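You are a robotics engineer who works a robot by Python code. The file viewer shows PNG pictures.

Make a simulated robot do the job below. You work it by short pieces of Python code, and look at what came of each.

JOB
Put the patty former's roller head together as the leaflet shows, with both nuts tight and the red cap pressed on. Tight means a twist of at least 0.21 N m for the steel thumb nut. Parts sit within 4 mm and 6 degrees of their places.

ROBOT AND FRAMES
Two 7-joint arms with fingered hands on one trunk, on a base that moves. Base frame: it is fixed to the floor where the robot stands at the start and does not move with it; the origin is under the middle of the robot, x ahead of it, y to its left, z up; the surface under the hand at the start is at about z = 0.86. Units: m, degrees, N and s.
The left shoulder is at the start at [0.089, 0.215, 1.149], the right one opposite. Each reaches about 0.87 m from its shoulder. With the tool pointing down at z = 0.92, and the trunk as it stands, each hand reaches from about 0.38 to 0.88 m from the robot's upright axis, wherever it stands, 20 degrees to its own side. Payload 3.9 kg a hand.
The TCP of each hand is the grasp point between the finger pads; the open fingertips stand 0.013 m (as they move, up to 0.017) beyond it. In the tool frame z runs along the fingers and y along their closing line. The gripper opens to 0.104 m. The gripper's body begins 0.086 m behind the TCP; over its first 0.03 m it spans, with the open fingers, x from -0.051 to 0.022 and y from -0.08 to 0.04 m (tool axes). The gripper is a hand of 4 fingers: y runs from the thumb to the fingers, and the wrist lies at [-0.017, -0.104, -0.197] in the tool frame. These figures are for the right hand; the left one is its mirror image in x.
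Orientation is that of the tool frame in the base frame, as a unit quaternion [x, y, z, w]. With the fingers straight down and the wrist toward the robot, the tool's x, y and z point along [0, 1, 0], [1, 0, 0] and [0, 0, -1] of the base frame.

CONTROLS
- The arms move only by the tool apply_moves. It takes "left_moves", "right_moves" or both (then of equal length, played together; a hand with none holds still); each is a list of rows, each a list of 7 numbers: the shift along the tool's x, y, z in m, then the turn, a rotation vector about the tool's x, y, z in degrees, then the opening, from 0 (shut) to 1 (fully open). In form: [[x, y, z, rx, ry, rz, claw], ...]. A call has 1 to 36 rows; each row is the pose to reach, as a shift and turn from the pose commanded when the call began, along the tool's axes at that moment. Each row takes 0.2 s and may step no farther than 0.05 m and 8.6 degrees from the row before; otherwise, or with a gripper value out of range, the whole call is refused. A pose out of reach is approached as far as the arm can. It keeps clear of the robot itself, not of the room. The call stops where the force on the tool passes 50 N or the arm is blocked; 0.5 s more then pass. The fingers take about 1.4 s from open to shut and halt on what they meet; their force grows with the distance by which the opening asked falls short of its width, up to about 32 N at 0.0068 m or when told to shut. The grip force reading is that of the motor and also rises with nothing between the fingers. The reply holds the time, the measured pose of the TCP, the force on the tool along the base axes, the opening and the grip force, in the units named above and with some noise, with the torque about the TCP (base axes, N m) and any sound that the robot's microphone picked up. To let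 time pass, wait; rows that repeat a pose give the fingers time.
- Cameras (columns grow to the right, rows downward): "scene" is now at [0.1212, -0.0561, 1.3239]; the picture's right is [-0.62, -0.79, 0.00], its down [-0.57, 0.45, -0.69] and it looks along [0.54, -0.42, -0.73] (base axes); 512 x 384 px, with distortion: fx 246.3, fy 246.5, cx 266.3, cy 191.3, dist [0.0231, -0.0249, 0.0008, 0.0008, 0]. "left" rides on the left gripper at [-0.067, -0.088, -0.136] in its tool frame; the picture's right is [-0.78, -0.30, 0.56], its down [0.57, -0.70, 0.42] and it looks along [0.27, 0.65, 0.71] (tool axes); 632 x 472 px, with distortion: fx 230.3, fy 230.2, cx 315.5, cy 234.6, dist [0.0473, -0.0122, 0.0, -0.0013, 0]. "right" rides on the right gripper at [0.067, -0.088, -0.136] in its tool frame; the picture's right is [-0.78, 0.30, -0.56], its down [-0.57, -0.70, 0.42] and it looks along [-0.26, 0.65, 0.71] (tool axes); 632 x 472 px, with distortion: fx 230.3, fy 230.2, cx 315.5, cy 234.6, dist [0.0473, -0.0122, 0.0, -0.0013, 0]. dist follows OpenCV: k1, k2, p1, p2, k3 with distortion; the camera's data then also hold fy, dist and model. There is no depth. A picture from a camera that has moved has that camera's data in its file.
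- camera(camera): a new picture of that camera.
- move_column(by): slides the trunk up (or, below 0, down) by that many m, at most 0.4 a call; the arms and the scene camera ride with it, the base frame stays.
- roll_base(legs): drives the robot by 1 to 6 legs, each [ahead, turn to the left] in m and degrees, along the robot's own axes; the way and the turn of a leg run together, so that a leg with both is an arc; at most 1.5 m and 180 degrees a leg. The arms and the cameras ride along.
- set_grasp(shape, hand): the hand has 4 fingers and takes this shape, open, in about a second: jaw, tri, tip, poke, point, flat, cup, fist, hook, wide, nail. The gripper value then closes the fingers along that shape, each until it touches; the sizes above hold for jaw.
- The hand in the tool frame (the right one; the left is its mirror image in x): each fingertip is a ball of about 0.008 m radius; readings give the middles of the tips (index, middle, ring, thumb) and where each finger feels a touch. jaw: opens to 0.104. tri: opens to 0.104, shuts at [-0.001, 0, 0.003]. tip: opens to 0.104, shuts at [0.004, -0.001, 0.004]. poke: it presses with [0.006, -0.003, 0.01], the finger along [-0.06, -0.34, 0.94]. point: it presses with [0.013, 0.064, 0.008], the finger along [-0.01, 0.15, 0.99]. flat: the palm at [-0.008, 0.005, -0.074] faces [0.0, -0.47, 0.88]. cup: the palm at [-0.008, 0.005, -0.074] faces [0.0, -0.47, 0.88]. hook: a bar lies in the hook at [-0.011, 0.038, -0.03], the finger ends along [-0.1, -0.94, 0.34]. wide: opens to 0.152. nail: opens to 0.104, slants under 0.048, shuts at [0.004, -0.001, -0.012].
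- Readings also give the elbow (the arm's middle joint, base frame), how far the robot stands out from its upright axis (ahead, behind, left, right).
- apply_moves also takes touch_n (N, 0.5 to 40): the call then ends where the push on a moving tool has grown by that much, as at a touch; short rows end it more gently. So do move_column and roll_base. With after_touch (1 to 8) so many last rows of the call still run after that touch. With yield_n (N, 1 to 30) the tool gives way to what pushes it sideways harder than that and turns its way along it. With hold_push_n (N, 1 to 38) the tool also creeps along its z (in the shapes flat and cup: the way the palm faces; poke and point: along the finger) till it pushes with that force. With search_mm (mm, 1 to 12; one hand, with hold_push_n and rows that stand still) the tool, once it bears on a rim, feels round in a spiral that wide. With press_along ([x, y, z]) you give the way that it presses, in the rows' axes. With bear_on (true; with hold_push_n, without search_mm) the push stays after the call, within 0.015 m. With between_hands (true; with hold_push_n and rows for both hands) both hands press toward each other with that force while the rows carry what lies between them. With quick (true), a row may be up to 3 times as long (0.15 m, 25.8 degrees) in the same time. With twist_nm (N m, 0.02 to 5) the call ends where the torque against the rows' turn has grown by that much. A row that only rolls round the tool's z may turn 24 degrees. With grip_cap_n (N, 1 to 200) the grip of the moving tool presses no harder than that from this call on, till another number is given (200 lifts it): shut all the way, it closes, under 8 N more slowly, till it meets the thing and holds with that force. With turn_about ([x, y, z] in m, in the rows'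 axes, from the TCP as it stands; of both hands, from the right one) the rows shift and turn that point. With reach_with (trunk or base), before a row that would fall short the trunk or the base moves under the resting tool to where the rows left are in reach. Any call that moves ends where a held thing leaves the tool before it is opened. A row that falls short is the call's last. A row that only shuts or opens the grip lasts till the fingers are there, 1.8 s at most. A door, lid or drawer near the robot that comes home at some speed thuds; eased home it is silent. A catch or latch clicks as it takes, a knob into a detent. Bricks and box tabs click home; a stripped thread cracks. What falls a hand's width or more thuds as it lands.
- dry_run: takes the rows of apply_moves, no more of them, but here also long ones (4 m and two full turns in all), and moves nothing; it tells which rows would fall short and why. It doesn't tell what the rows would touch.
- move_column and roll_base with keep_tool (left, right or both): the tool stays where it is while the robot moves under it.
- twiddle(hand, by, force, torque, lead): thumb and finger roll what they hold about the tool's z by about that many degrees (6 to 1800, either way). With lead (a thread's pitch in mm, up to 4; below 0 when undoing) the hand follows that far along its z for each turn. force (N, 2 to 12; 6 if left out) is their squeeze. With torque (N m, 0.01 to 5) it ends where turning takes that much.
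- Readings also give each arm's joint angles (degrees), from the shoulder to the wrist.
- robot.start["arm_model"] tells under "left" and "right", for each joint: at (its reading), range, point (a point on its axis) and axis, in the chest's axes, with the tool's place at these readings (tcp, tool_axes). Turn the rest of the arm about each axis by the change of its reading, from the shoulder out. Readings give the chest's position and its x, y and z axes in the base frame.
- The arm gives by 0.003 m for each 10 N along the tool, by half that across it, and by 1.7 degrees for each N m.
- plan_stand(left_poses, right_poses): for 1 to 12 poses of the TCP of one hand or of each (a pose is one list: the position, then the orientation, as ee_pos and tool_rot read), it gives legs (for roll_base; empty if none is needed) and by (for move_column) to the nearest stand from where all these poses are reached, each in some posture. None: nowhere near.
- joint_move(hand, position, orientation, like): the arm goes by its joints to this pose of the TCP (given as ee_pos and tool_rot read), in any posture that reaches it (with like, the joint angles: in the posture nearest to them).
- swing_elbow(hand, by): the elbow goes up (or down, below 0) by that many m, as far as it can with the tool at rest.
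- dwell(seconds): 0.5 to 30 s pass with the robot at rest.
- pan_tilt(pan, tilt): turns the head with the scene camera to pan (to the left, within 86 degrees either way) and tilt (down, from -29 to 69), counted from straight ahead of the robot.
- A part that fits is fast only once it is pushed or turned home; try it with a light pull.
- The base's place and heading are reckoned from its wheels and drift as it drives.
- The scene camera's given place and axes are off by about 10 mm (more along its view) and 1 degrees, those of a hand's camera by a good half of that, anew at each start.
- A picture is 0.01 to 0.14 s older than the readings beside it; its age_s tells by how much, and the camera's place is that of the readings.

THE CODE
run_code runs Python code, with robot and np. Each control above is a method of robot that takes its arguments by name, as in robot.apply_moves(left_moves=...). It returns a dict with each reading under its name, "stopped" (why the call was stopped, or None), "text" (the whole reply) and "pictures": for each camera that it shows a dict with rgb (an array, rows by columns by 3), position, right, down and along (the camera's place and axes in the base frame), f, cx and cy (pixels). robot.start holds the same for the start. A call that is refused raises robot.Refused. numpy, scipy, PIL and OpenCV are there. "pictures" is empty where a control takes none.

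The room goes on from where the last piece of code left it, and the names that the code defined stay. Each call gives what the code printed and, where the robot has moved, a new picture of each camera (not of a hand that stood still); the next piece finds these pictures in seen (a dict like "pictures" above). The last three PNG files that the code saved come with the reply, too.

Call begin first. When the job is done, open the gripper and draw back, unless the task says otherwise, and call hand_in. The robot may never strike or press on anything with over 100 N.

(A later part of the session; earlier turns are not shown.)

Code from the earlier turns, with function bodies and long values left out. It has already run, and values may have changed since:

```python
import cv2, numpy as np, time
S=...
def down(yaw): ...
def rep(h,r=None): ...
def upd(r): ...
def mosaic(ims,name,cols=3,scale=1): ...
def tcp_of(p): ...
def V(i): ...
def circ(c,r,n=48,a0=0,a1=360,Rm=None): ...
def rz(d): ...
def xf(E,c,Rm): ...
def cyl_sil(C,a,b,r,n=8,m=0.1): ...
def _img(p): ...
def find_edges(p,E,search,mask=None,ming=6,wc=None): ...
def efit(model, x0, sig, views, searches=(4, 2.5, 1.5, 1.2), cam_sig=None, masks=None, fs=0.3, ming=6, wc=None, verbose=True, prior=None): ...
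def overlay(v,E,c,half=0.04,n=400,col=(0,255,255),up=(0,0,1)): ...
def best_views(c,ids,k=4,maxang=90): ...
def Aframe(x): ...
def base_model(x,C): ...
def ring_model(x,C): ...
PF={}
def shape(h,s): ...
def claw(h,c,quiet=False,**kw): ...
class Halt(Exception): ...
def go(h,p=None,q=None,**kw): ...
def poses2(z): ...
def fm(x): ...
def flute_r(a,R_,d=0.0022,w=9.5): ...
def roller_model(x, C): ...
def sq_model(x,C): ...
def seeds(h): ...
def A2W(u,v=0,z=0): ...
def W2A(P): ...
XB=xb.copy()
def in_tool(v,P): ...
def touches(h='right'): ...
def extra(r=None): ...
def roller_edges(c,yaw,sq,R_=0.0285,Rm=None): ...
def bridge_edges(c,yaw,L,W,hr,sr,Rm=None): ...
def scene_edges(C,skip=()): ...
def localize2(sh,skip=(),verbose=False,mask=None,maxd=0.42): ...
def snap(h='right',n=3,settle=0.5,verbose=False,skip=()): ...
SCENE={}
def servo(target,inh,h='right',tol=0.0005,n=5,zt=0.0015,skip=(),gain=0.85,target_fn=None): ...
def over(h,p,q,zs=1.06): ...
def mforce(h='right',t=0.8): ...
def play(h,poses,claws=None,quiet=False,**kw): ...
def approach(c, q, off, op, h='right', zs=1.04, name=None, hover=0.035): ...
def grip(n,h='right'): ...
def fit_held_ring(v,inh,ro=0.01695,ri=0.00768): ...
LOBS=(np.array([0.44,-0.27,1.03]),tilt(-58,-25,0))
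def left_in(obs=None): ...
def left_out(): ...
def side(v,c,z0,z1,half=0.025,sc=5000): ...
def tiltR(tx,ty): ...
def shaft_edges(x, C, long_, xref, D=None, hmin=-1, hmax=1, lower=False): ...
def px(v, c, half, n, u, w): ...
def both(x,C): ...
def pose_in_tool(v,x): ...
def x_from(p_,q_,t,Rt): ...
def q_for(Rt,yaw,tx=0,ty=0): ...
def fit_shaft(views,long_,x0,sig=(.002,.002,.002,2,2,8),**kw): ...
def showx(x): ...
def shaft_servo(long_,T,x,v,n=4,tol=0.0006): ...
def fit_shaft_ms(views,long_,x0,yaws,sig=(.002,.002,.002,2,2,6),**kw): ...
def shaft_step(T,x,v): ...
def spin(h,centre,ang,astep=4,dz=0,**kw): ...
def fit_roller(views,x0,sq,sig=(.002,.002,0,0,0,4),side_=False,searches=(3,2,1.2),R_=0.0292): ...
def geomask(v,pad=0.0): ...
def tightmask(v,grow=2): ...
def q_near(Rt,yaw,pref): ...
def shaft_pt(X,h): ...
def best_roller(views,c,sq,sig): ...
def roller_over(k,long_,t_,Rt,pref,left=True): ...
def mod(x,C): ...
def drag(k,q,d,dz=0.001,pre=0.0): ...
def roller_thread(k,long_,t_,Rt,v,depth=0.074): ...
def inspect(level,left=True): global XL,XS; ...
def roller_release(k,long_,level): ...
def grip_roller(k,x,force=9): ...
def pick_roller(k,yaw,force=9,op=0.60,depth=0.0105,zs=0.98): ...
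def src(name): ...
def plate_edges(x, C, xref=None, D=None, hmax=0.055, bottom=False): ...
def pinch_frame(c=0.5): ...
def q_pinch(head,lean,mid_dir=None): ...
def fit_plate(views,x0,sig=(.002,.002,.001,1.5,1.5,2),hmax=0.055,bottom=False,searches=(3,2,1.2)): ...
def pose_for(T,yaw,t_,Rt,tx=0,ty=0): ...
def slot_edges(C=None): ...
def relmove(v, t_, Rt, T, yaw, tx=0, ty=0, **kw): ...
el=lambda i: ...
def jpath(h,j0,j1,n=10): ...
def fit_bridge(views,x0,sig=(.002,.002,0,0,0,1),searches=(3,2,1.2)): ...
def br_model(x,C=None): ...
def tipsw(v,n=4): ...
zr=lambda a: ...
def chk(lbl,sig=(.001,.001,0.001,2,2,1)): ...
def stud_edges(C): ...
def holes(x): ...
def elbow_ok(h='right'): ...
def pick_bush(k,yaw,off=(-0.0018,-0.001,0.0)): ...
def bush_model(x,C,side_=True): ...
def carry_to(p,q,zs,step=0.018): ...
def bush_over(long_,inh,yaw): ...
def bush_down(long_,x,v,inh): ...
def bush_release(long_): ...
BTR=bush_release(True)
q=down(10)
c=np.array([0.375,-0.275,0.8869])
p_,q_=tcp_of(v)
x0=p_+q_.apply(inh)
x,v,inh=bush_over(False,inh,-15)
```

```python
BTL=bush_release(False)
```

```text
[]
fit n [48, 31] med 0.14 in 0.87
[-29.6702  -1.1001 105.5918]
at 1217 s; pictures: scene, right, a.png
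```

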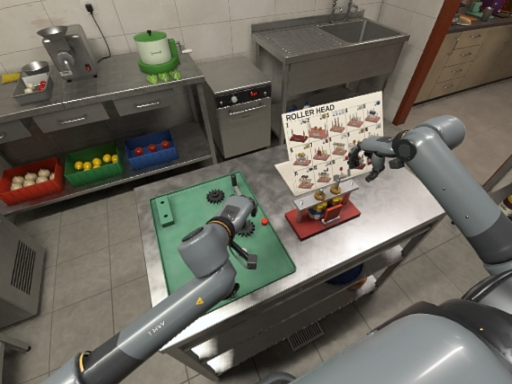

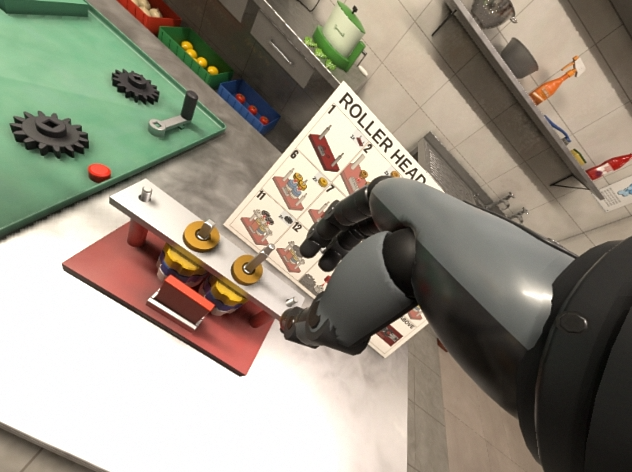

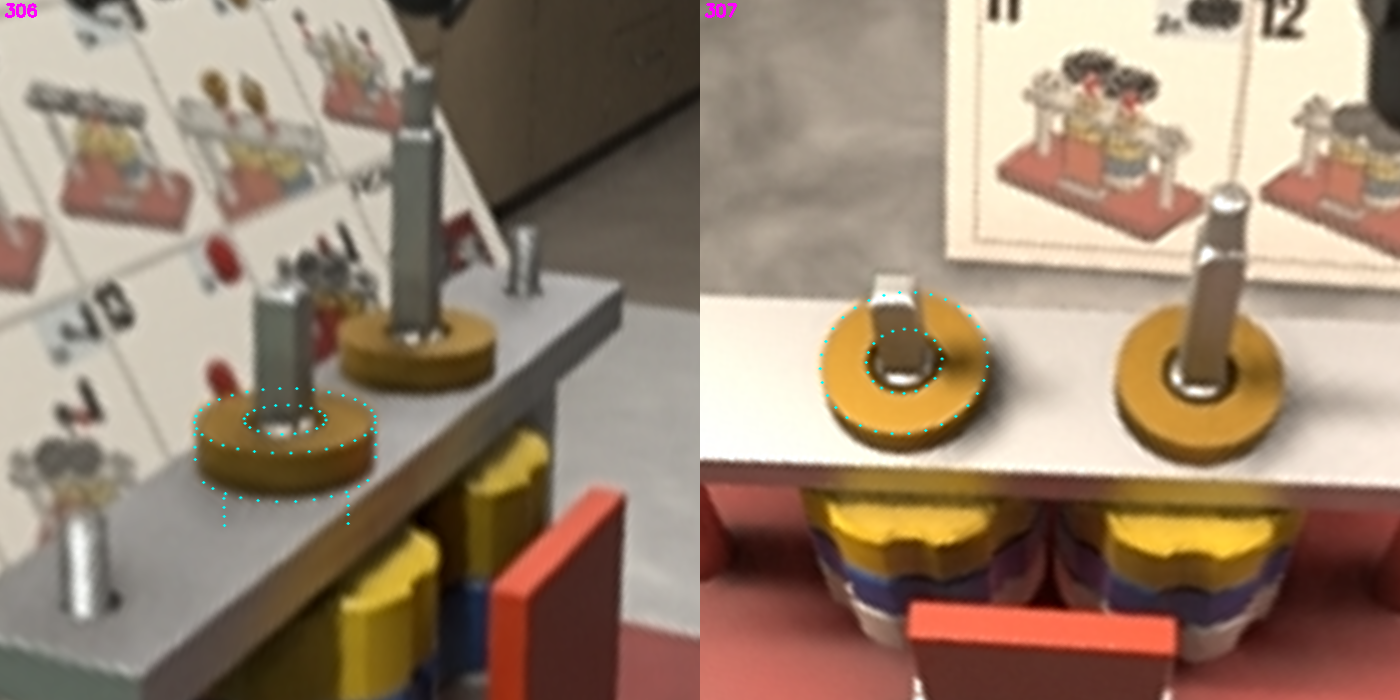

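```python
SCENE['btL']=lambda C:circ(BTL[:3],0.01695,24);SCENE['btR']=lambda C:circ(BTR[:3],0.01695,24)
R_ids=[i for i,s in enumerate(S.shots) if s['hand']!='scene']
ims=[]
for k in('n1','n2'):
    c=PF[k][:3];ids=best_views(c,[i for i in R_ids if i>(140 if k=='n1' else 0)],200)
    el=lambda i:np.degrees(np.arctan2(V(i)['position'][2]-c[2],np.linalg.norm((V(i)['position']-c)[:2])))
    sc=lambda i:np.linalg.norm(V(i)['position']-c)/max(np.cos(np.radians(el(i))),0.01)**2
    ids=sorted(ids,key=sc);sel=[]
    for i in ids:
        if all(np.linalg.norm(V(i)['position']-V(j)['position'])>0.04 for j in sel): sel.append(i)
    print(k,sel[:4],[round(el(i)) for i in sel[:4]])
    ims+=[side(V(i),c,0.852,0.897,0.0225,10000) for i in sel[:4]]
mosaic(ims,'a.png',4)
# leaflet step 10
ids=best_views(A2W(0.27,0.16,0.13),R_ids,6);print(ids)
mosaic([overlay(V(i),np.zeros((0,6)),A2W(0.2,0.15,0.13),0.13,620) for i in ids],'b.png',3)
```

```text
n1 [174, 198, 147, 143] [34, 42, 58, 63]
n2 [128, 254, 292, 296] [39, 44, 35, 49]
[11, 45, 44, 41, 40, 43]
at 1217 s; pictures: a.png, b.png
```

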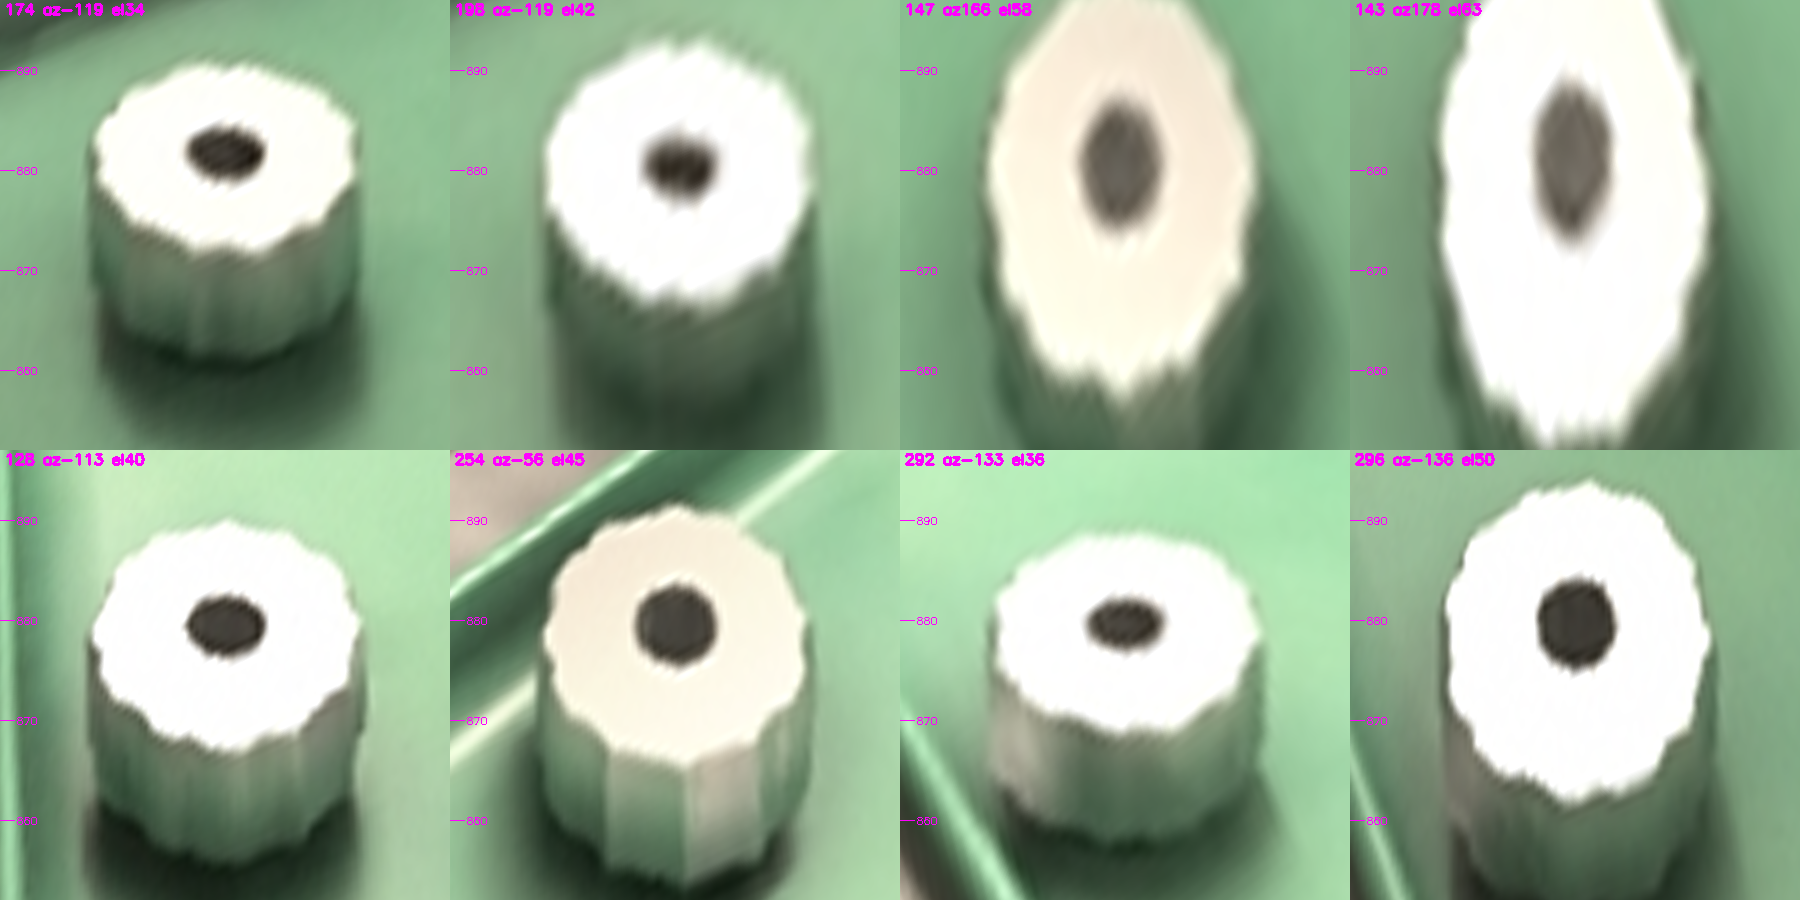

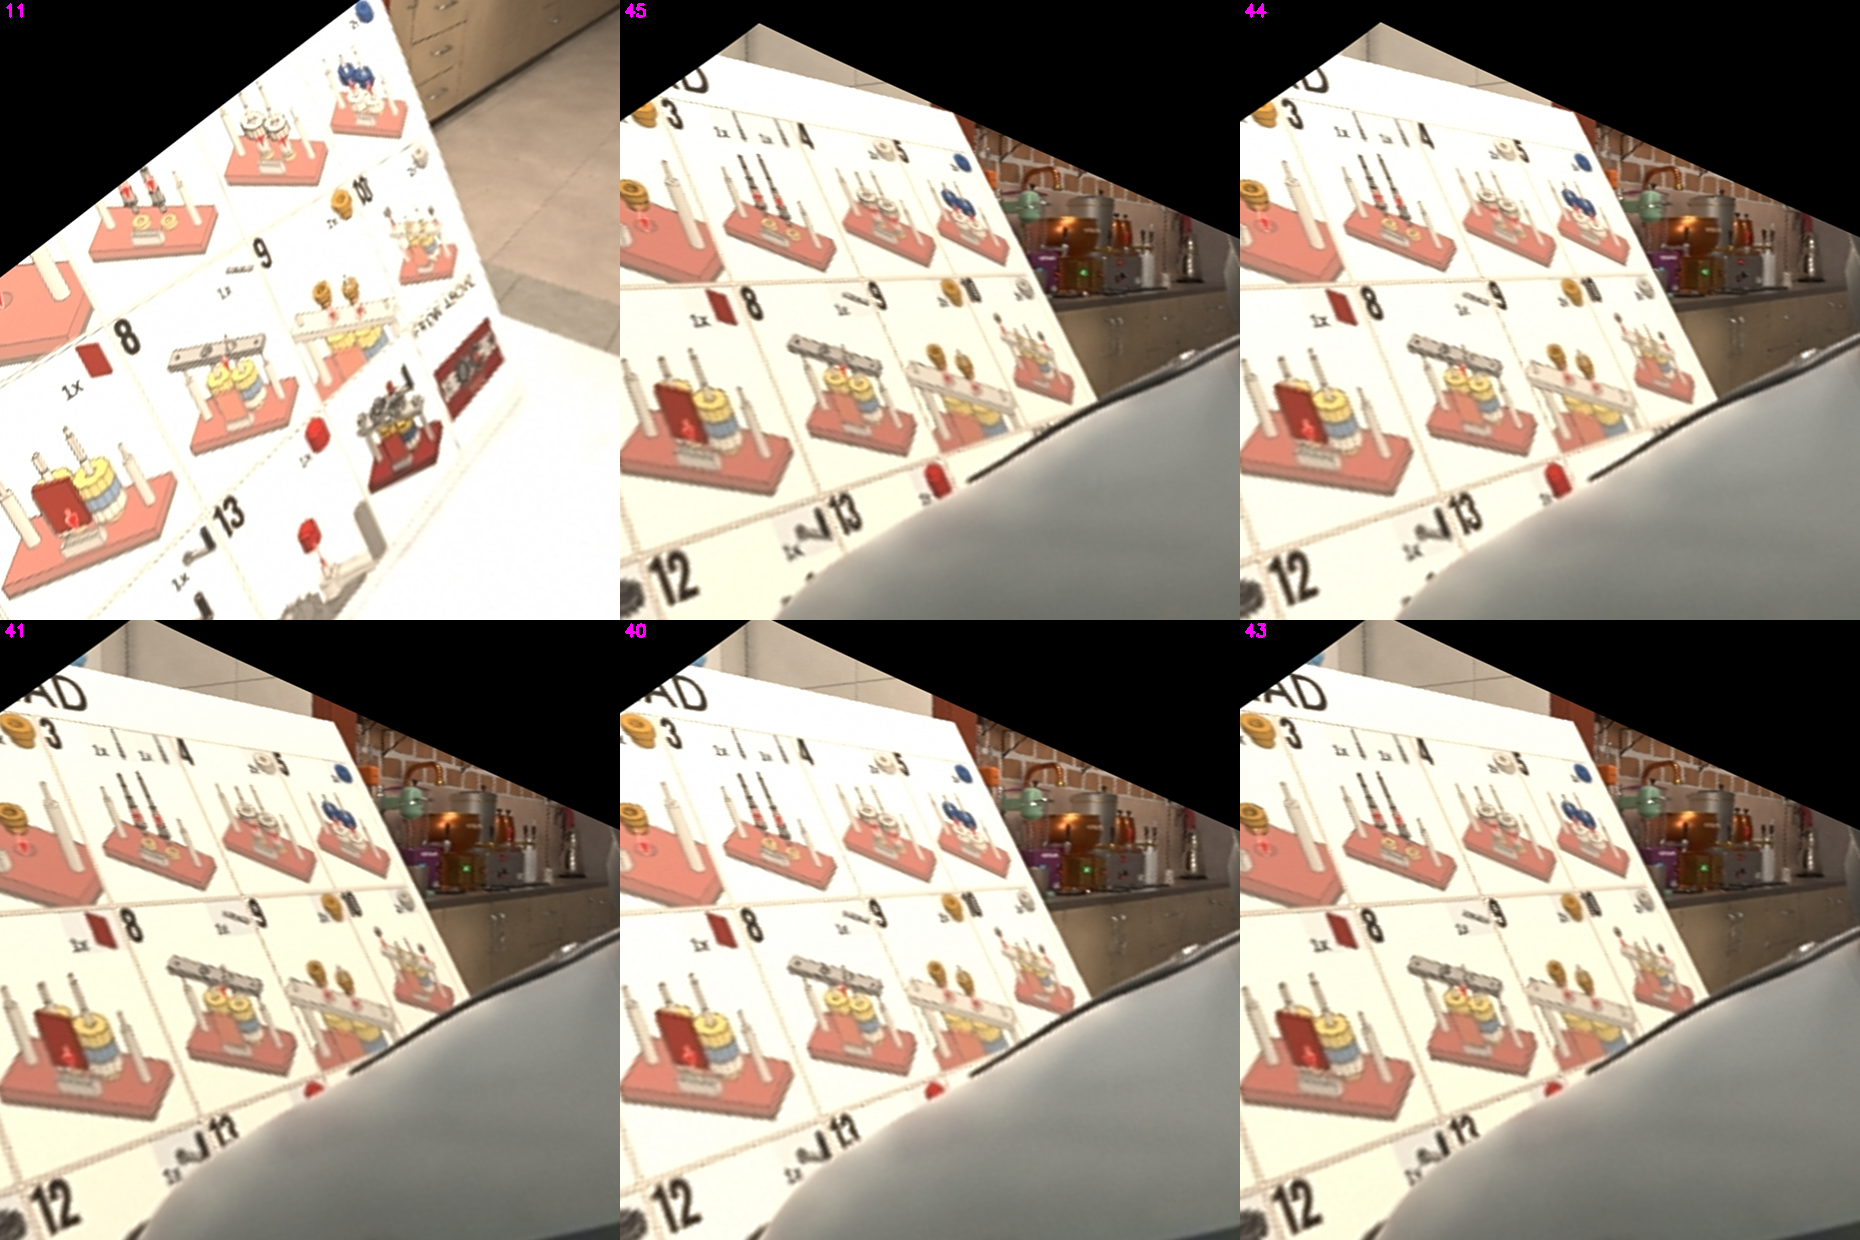

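```python
NUT={}
ims=[]
for k,ids in(('n1',[249,250,253,254,147,174,198,290,296]),('n2',[250,253,254,128,150,292,296])):
    vs=[V(i) for i in ids];x0=np.r_[PF[k][:2],0.880,0.0131,0.0039]
    x,vs2=efit(ring_model,x0,[.002,.002,.002,.0005,.0003],vs,masks=[tightmask(w) for w in vs],searches=(3,2,1.5),cam_sig=(0.0003,0.0005));print(k,x,efit.sd);NUT[k]=x
    ims+=[overlay(w,ring_model(x,None),x[:3],0.025,300) for w in vs2[:6]]
mosaic(ims,'a.png',6)
for k in NUT:
    PF[k]=NUT[k].copy();SCENE[k]=(lambda x:(lambda C:circ(x[:3],x[4],16)))(NUT[k].copy())
```

```text
fit n [52, 50, 51, 51, 52, 52, 52, 26, 42] med 0.24 in 0.75
n1 [ 0.4414 -0.241   0.8801  0.0129  0.0039] [0.0002 0.0001 0.0003 0.     0.    ]
fit n [52, 52, 52, 52, 52, 52, 52] med 0.24 in 0.78
n2 [ 0.3677 -0.1415  0.8797  0.013   0.0039] [0.0002 0.0002 0.0003 0.     0.    ]
at 1217 s; pictures: a.png
```

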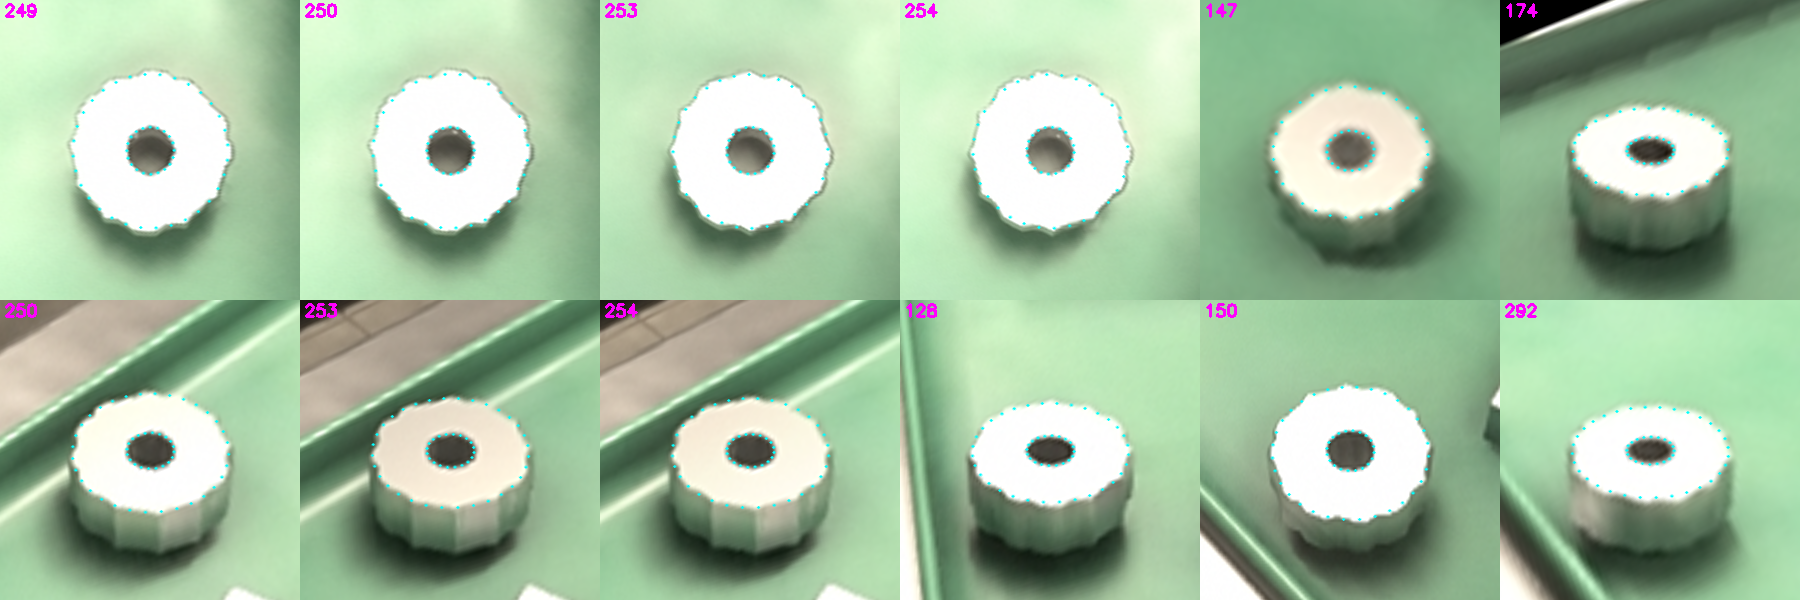

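```python
def fit_nut(views,c,sig=(.002,.002,0)):
    x,_=efit(ring_model,[*c,0.0130,0.0039],[*sig,.0002,.0001],views,masks=[tightmask(w) for w in views],searches=(3,2,1.2));return x
def pick_nut(k,yaw,op=0.33,off=(-0.0016,0.0,-0.0018)):
    c=NUT[k][:3].copy();c[2]=0.880
    v=approach(c,down(yaw),np.array(off),op,name=k,zs=0.97);elbow_ok()
    x=fit_nut([v],c);print('before',x,in_tool(v,x[:3])*1000)
    grip(9)
    v=snap(settle=0);x=fit_nut([v],x[:3]);inh=in_tool(v,x[:3]);print('held',x,inh*1000)
    im=overlay(v,ring_model(x,None),x[:3],0.035,500)
    go('right',S.cmd['right'][0]+[0,0,0.015],step=0.005)
    v=snap(settle=1);p_,q_=tcp_of(v);x=fit_nut([v],p_+q_.apply(inh));inh=in_tool(v,x[:3]);print('lifted',x,inh*1000,S.last['right_mean force'])
    mosaic([im,overlay(v,ring_model(x,None),x[:3],0.035,500)],'a.png',2)
    return inh
left_out()
go('right',A2W(-0.02,-0.04,0.22),down(-15))
go('right',[0.44,-0.28,1.04],down(0));elbow_ok()
inh=pick_nut('n1',0)
```

```text
j [6.0, 39.5, -29.0, 129.1, 19.3, -76.9, 32.8] elbow [0.0176, -0.4134, 1.1342]
  servo err [2.17 2.34 0.42]
  servo err [ 0.86 -0.61 -0.35]
  servo err [ 0.05 -1.77  0.47]
  servo err [-0.23 -0.42  0.39]
j [2.1, 31.0, -42.4, 106.6, 2.1, -55.5, 37.9] elbow [0.0117, -0.3668, 1.1007]
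fit n [32] med 0.09 in 0.88
before [ 0.4419 -0.2406  0.88    0.0131  0.0041] [-1.6558  0.2541 -2.1933]
grip w 0.0182 g 7.2 F [-0.25, -0.14, 0.89] touch [[0.0064, 0.011, 0.0037], [-0.008, 0.0113, 0.0036], None, [-0.0005, -0.0136, 0.0028]] tips [[0.0076, 0.0176, 0.0042], [-0.0104, 0.0162, 0.004], [-0.0302, -0.0072, -0.0596], [-0.0005, -0.0206, 0.0024]]
fit n [18] med 0.14 in 0.89
held [ 0.4409 -0.2406  0.88    0.013   0.004 ] [-1.6462 -0.5572 -2.0375]
fit n [14] med 0.09 in 0.93
lifted [ 0.4394 -0.2421  0.8948  0.013   0.0039] [-1.2588 -0.6894 -2.0378] [-0.03, -0.17, -0.43]
at 1238 s; pictures: scene, right, left, a.png
```

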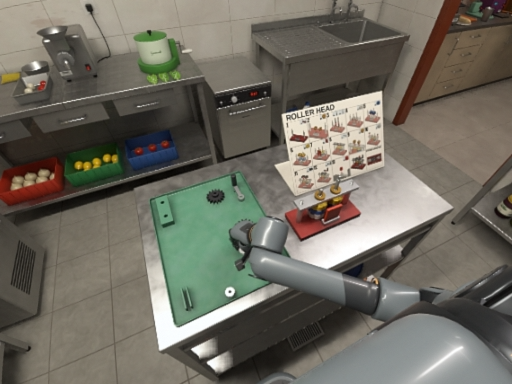

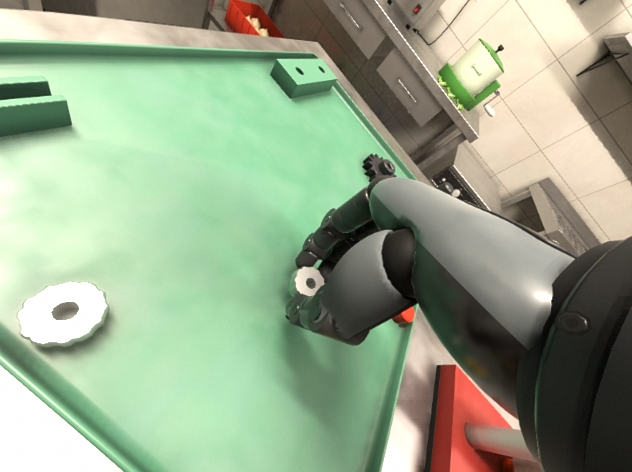

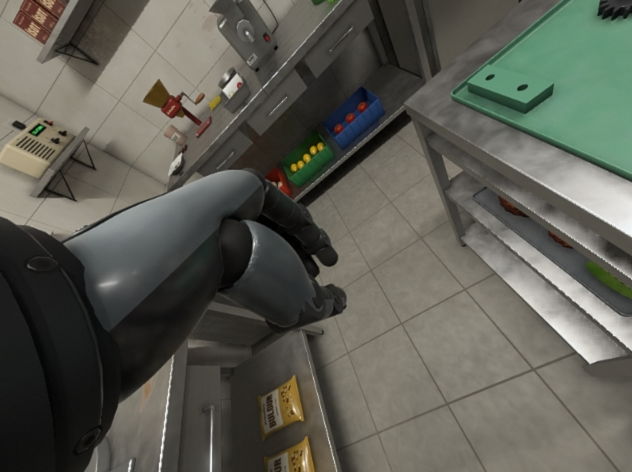

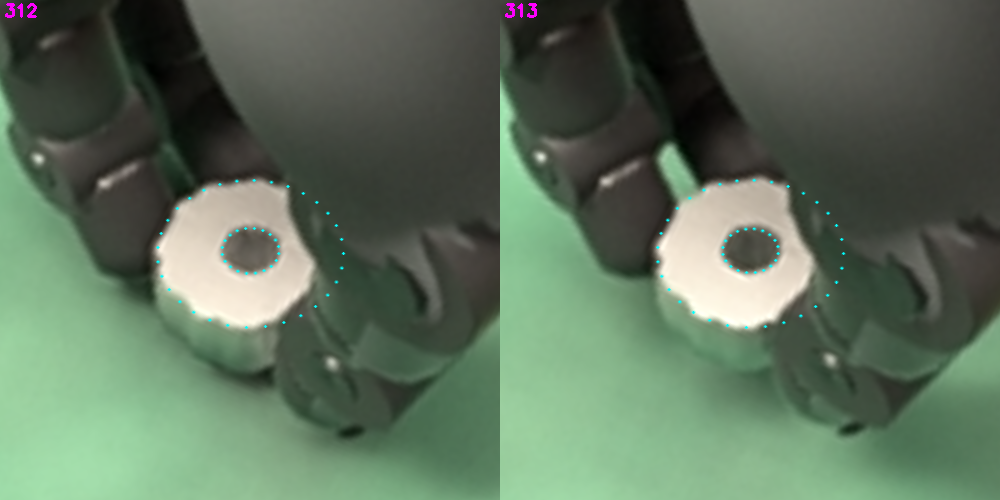

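```python
def stud_model(x,C):
    return np.vstack([cyl_sil(C,[x[0],x[1],0.979],[x[0],x[1],0.991],x[3],6),circ(x[:3],x[4],10)])
STUD={};ims=[]
for s in(-1,1):
    vs=[V(i) for i in (267,268,269,270,286,287,306,307)]
    x,_=efit(stud_model,[*A2W(s*0.095,0,0.112),0.004,0.003],[.001,.001,.001,.0002,.0003],vs,masks=[tightmask(w) for w in vs],searches=(2,1.5,1.2));print(W2A(x[:3])*1000,x[3:]);STUD[s]=x
    ims+=[overlay(w,stud_model(x,w['position']),x[:3]-[0,0,0.006],0.018,230) for w in vs]
mosaic(ims,'b.png',8)
LOBS2=(LOBS[0]+np.array([0.0,0.04,-0.01]),LOBS[1])
def nut_model(x,C):
    Rm=tiltR(x[3],x[4]);Cl=Rm.T@(C-x[:3]);a=np.degrees(np.arctan2(Cl[1],Cl[0]));el=np.degrees(np.arctan2(Cl[2],np.linalg.norm(Cl[:2])))
    E=[circ([0,0,0],0.013,28),circ([0,0,0],0.0039,14)]
    if el<50: E+=[circ([0,0,-0.011],0.013,10,a-65,a+65),cyl_sil(Cl,[0,0,0],[0,0,-0.011],0.0133,3,0.25)]
    return xf(np.vstack(E),x[:3],Rm)
def nut_over(s,inh,yaw,obs):
    q=down(yaw);T=STUD[s][:3]+[0,0,0.003+0.017];p=T-q.apply(inh)
    carry_to(p,q,1.03 if s<0 else 1.07);left_in(obs)
    r=go('right',p,step=0.006,touch_n=3)
    if r['stopped']: raise Halt('touch')
    v=snap();p_,q_=tcp_of(v);x=fit_nut([v],p_+q_.apply(inh));inh=in_tool(v,x[:3]);print('inh',inh*1000)
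    v,e=servo(T,inh,tol=0.0005,n=4)
    vl=snap('left',settle=0);p_,q_=tcp_of(v);x0=np.r_[p_+q_.apply(inh),0,0]
    x,_=efit(nut_model,x0,[.001,.001,.001,2,2],[v,vl],masks=[tightmask(v),tightmask(vl)],searches=(2.5,1.8,1.2))
    print('held',W2A(x0[:3])*1000,'fit',showx(np.r_[x,0]),'bottom',W2A(shaft_pt(x,-0.017))*1000,'stud',W2A(STUD[s][:3])*1000)
    mosaic([overlay(w,[nut_model(x,w['position']),stud_model(STUD[s],w['position'])],x[:3]-[0,0,0.015],0.035,650) for w in (v,vl)],'a.png',2)
    return x,v,inh
x,v,inh=nut_over(-1,inh,15,LOBS2);elbow_ok()
```

```text
fit n [20, 17, 17, 18, 19, 20, 18, 20] med 0.14 in 0.91
[-94.9148   0.0926 111.4751] [0.004  0.0028]
fit n [22, 18, 22, 20, 18, 10, 18, 18] med 0.17 in 0.86
[ 95.5284   0.0746 111.4128] [0.0039 0.0029]
fit n [14] med 0.10 in 0.93
inh [-1.77   -0.4364 -2.0377]
  servo err [ 4.3   0.5  -0.07]
  servo err [0.01 0.03 0.48]
fit n [11, 51] med 0.17 in 0.84
held [-94.8829   0.0925 130.9967] fit uvz [-95.1    0.66 130.32] lean(u,v) 0.25 0.93 yaw 14.9 bottom [-95.1761   0.3818 113.3273] stud [-94.9148   0.0926 111.4751]
j [-2.3, 65.9, -13.1, 116.9, 62.0, -51.2, -0.7] elbow [-0.0366, -0.4902, 1.232]
at 1255 s; pictures: scene, right, left, b.png, a.png
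```

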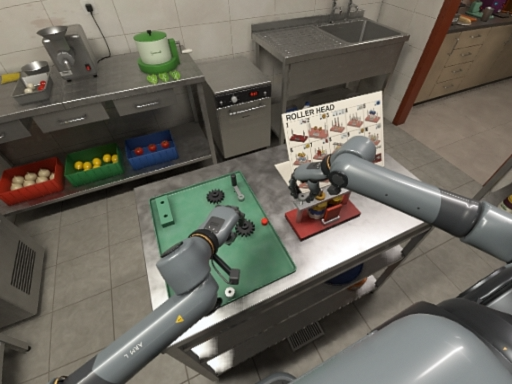

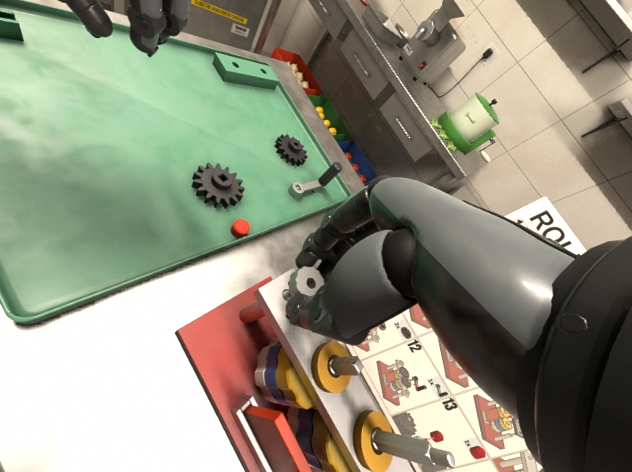

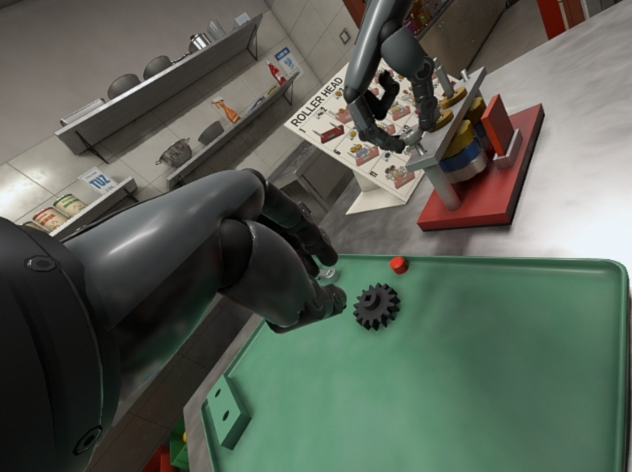

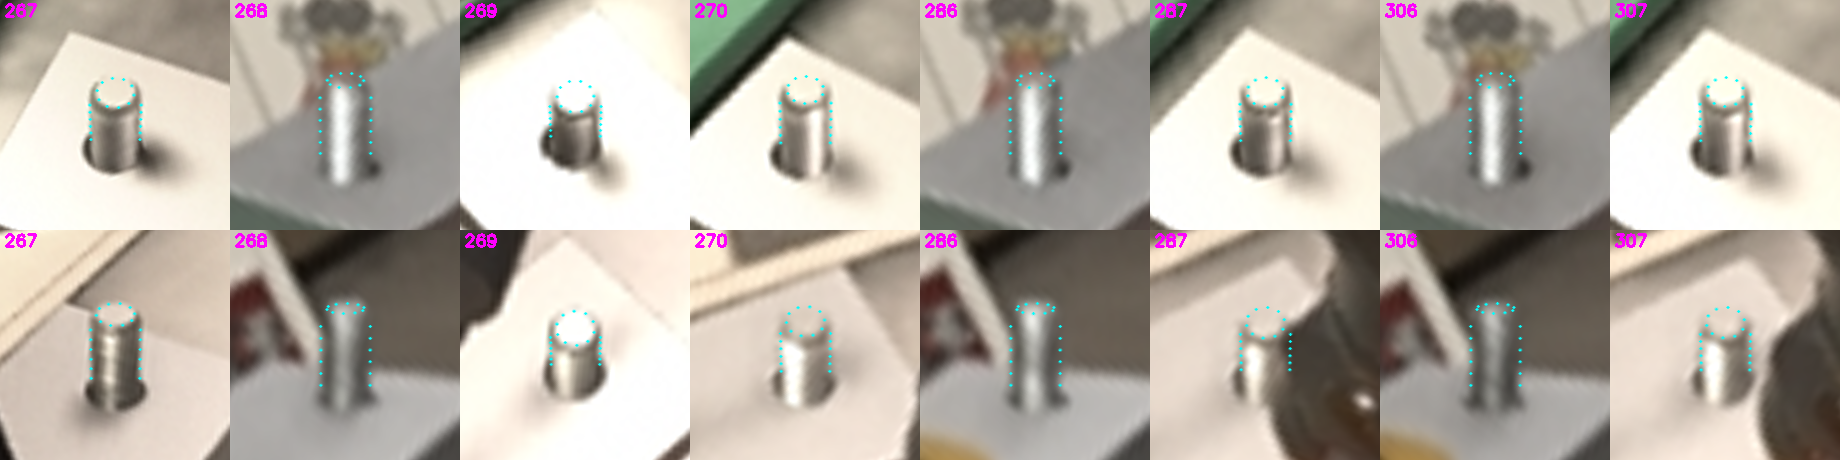

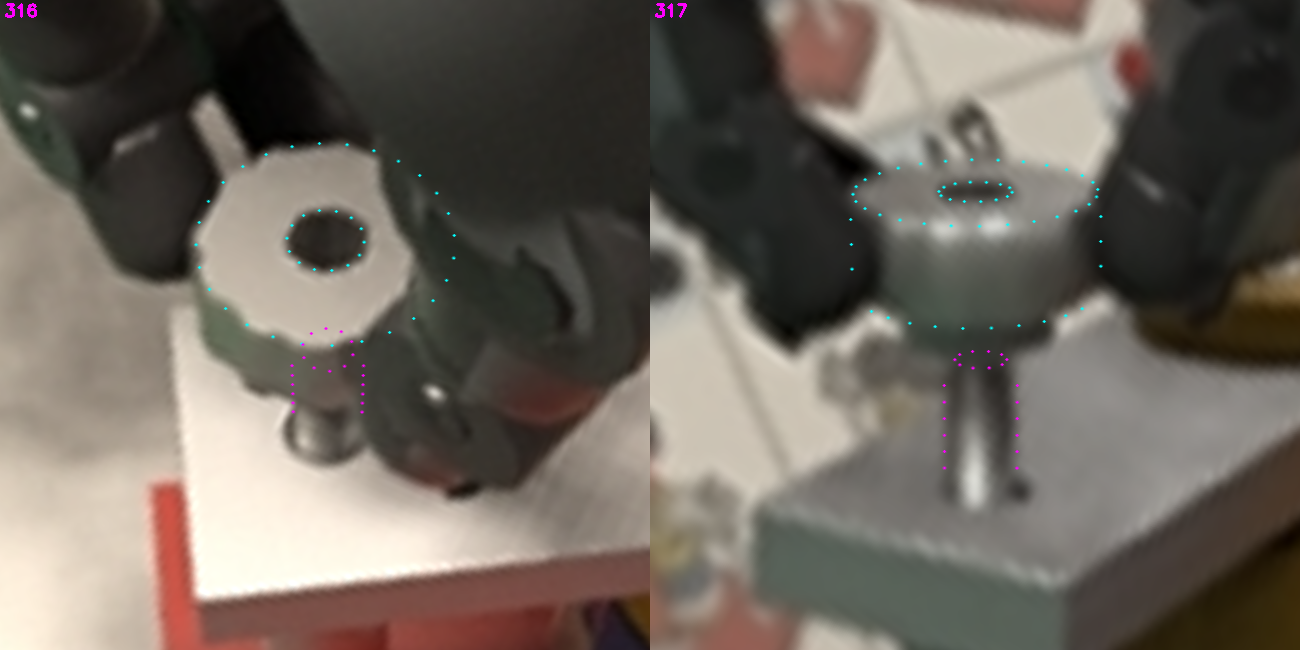

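```python
def nut_look(inh,s,lbl='',left=True,sig=(.001,.001,.001,2,2),settle=0.5):
    v=snap(settle=settle);p_,q_=tcp_of(v);x0=np.r_[p_+q_.apply(inh),0,0];vs=[v]+([snap('left',settle=0)] if left else [])
    x,_=efit(nut_model,x0,sig,vs,masks=[tightmask(w) for w in vs],searches=(2.5,1.8,1.2),verbose=False)
    print(lbl,'held',(W2A(x0[:3])*1000).round(2),'fit',showx(np.r_[x,XB[3]]),'F',S.last['right_mean force'],'T',S.last['right_torque'])
    mosaic([overlay(w,[nut_model(x,w['position'])],x[:3]-[0,0,0.012],0.035,650) for w in vs],'a.png',2)
    return x,v
inh=in_tool(v,x[:3]);print(inh)
r=go('right',S.cmd['right'][0]+[0,0,-0.012],step=0.001,touch_n=2,ease=False);rep('right');print(extra()[1:])
x,v=nut_look(inh,-1)
```

```text
[-0.0019  0.0002 -0.0014]
right t=1257.6 pos [ 0.4105 -0.4499  0.9992] yaw 14.8 z [-0.001 -0.004 -1.   ] F [1.1, 0.1, -0.8] T [0.02, -0.01, -0.03] w 0.0169 g 9.0 stop: None
[]
 held [-95.05   0.14 119.68] fit uvz [-94.85   0.23 119.46] lean(u,v) -0.15 1.57 yaw 0.0 F [0.21, -0.19, -0.27] T [0.0, 0.02, -0.02]
at 1258 s; pictures: scene, right, a.png
```

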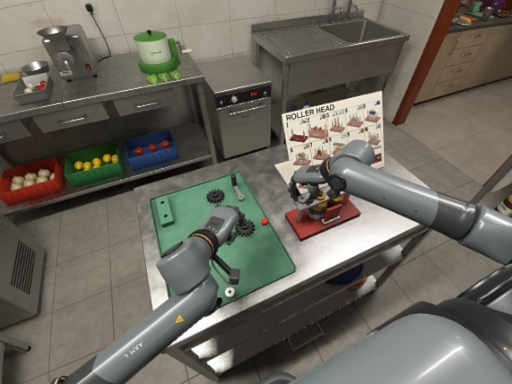

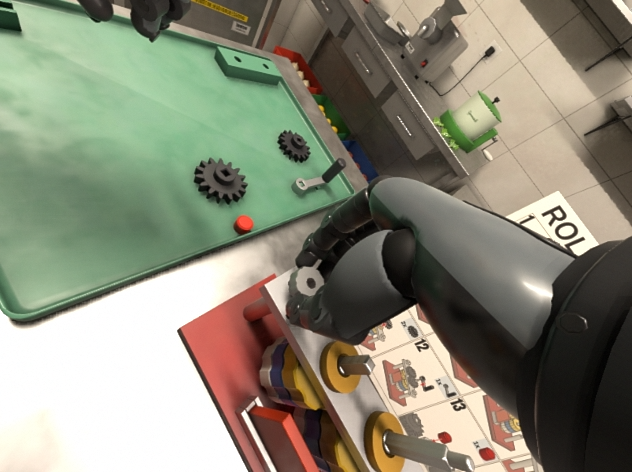

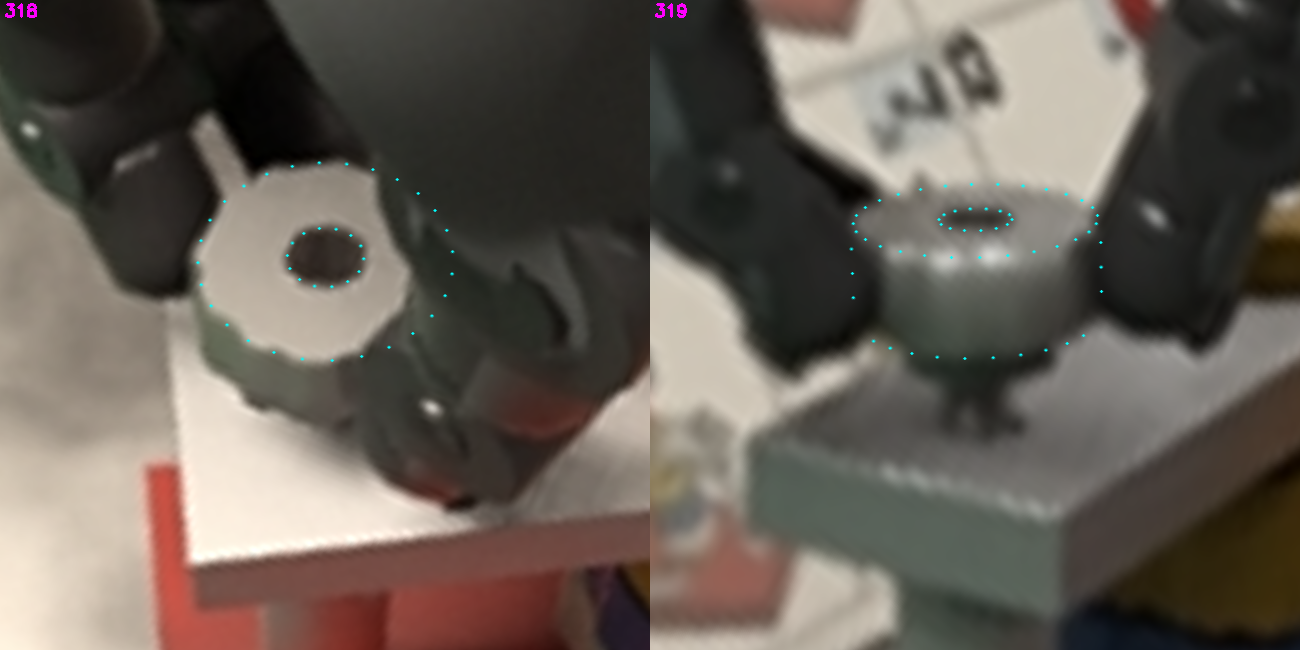

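```python
r=go('right',S.cmd['right'][0]+[0,0,-0.009],step=0.001,touch_n=2,ease=False);rep('right');print(extra()[1:])
x,v=nut_look(inh,-1)
```

```text
right t=1259.5 pos [ 0.4115 -0.4504  0.9973] yaw 14.8 z [-0.001 -0.004 -1.   ] F [0.1, 0.7, 1.5] T [0.02, -0.01, 0.0] w 0.0169 g 9.3 stop: stopped in row 4 (right hand): the force on the tool changed by as much as was asked; the commanded pose now lies on the row's line, as far along as the tool got
["stopped in row 4 (right hand): the force on the tool changed by as much as was asked; the commanded pose now lies on the row's line, as far along as the tool got"]
 held [-95.26   0.38 117.4 ] fit uvz [-95.36   0.31 117.4 ] lean(u,v) -0.16 -0.69 yaw 0.0 F [0.13, 0.28, 1.16] T [0.01, -0.04, 0.01]
at 1260 s; pictures: scene, a.png
```

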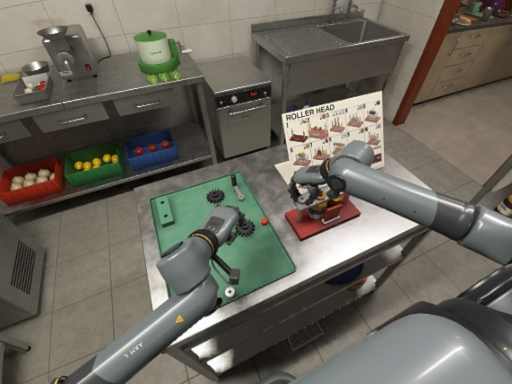

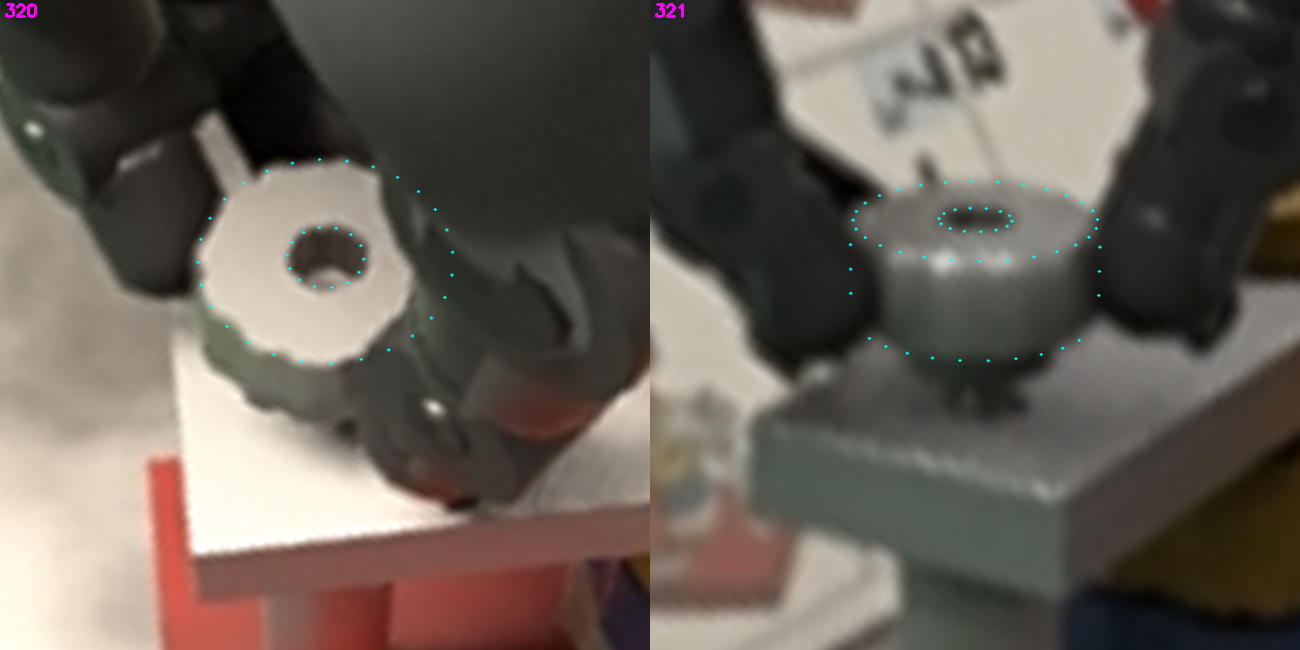

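```python
def wturn(inh,ang,astep=7,dz=0,**kw):
    pc,qc=S.cmd['right'];c=pc+qc.apply(inh)
    return spin('right',c,ang,astep=astep,dz=dz,quiet=True,**kw)
def mtorque(n=4,h='right'):
    rs=[upd(robot.dwell(seconds=0.5)) for _ in range(n)]
    return np.mean([r[h+'_torque'] for r in rs],0),np.mean([r[h+'_mean force'] for r in rs],0)
inh=in_tool(v,x[:3])
for k in range(2):
    r=wturn(inh,-35,dz=-0.0002,twist_nm=0.15);rep('right');print(extra()[1:])
x,v=nut_look(inh,-1);elbow_ok()
```

```text
right t=1261.4 pos [ 0.4115 -0.4515  0.9977] yaw -20.2 z [-0.003  0.005 -1.   ] F [0.6, -0.8, 0.0] T [0.01, -0.02, 0.03] w 0.0191 g 8.6 stop: None
[]
right t=1262.7 pos [ 0.4119 -0.4517  0.9978] yaw -55.2 z [-0.004 -0.001 -1.   ] F [-2.6, -0.6, 0.4] T [-0.03, -0.03, 0.0] w 0.0181 g 8.9 stop: None
[]
 held [-95.03   0.7  117.55] fit uvz [-95.64   0.05 117.53] lean(u,v) 1.73 0.33 yaw 0.0 F [-1.37, -1.54, 0.13] T [-0.02, -0.01, 0.01]
j [1.3, 38.4, -20.4, 115.9, 1.8, -87.5, 69.9] elbow [-0.0001, -0.4062, 1.1232]
at 1263 s; pictures: scene, right, a.png
```

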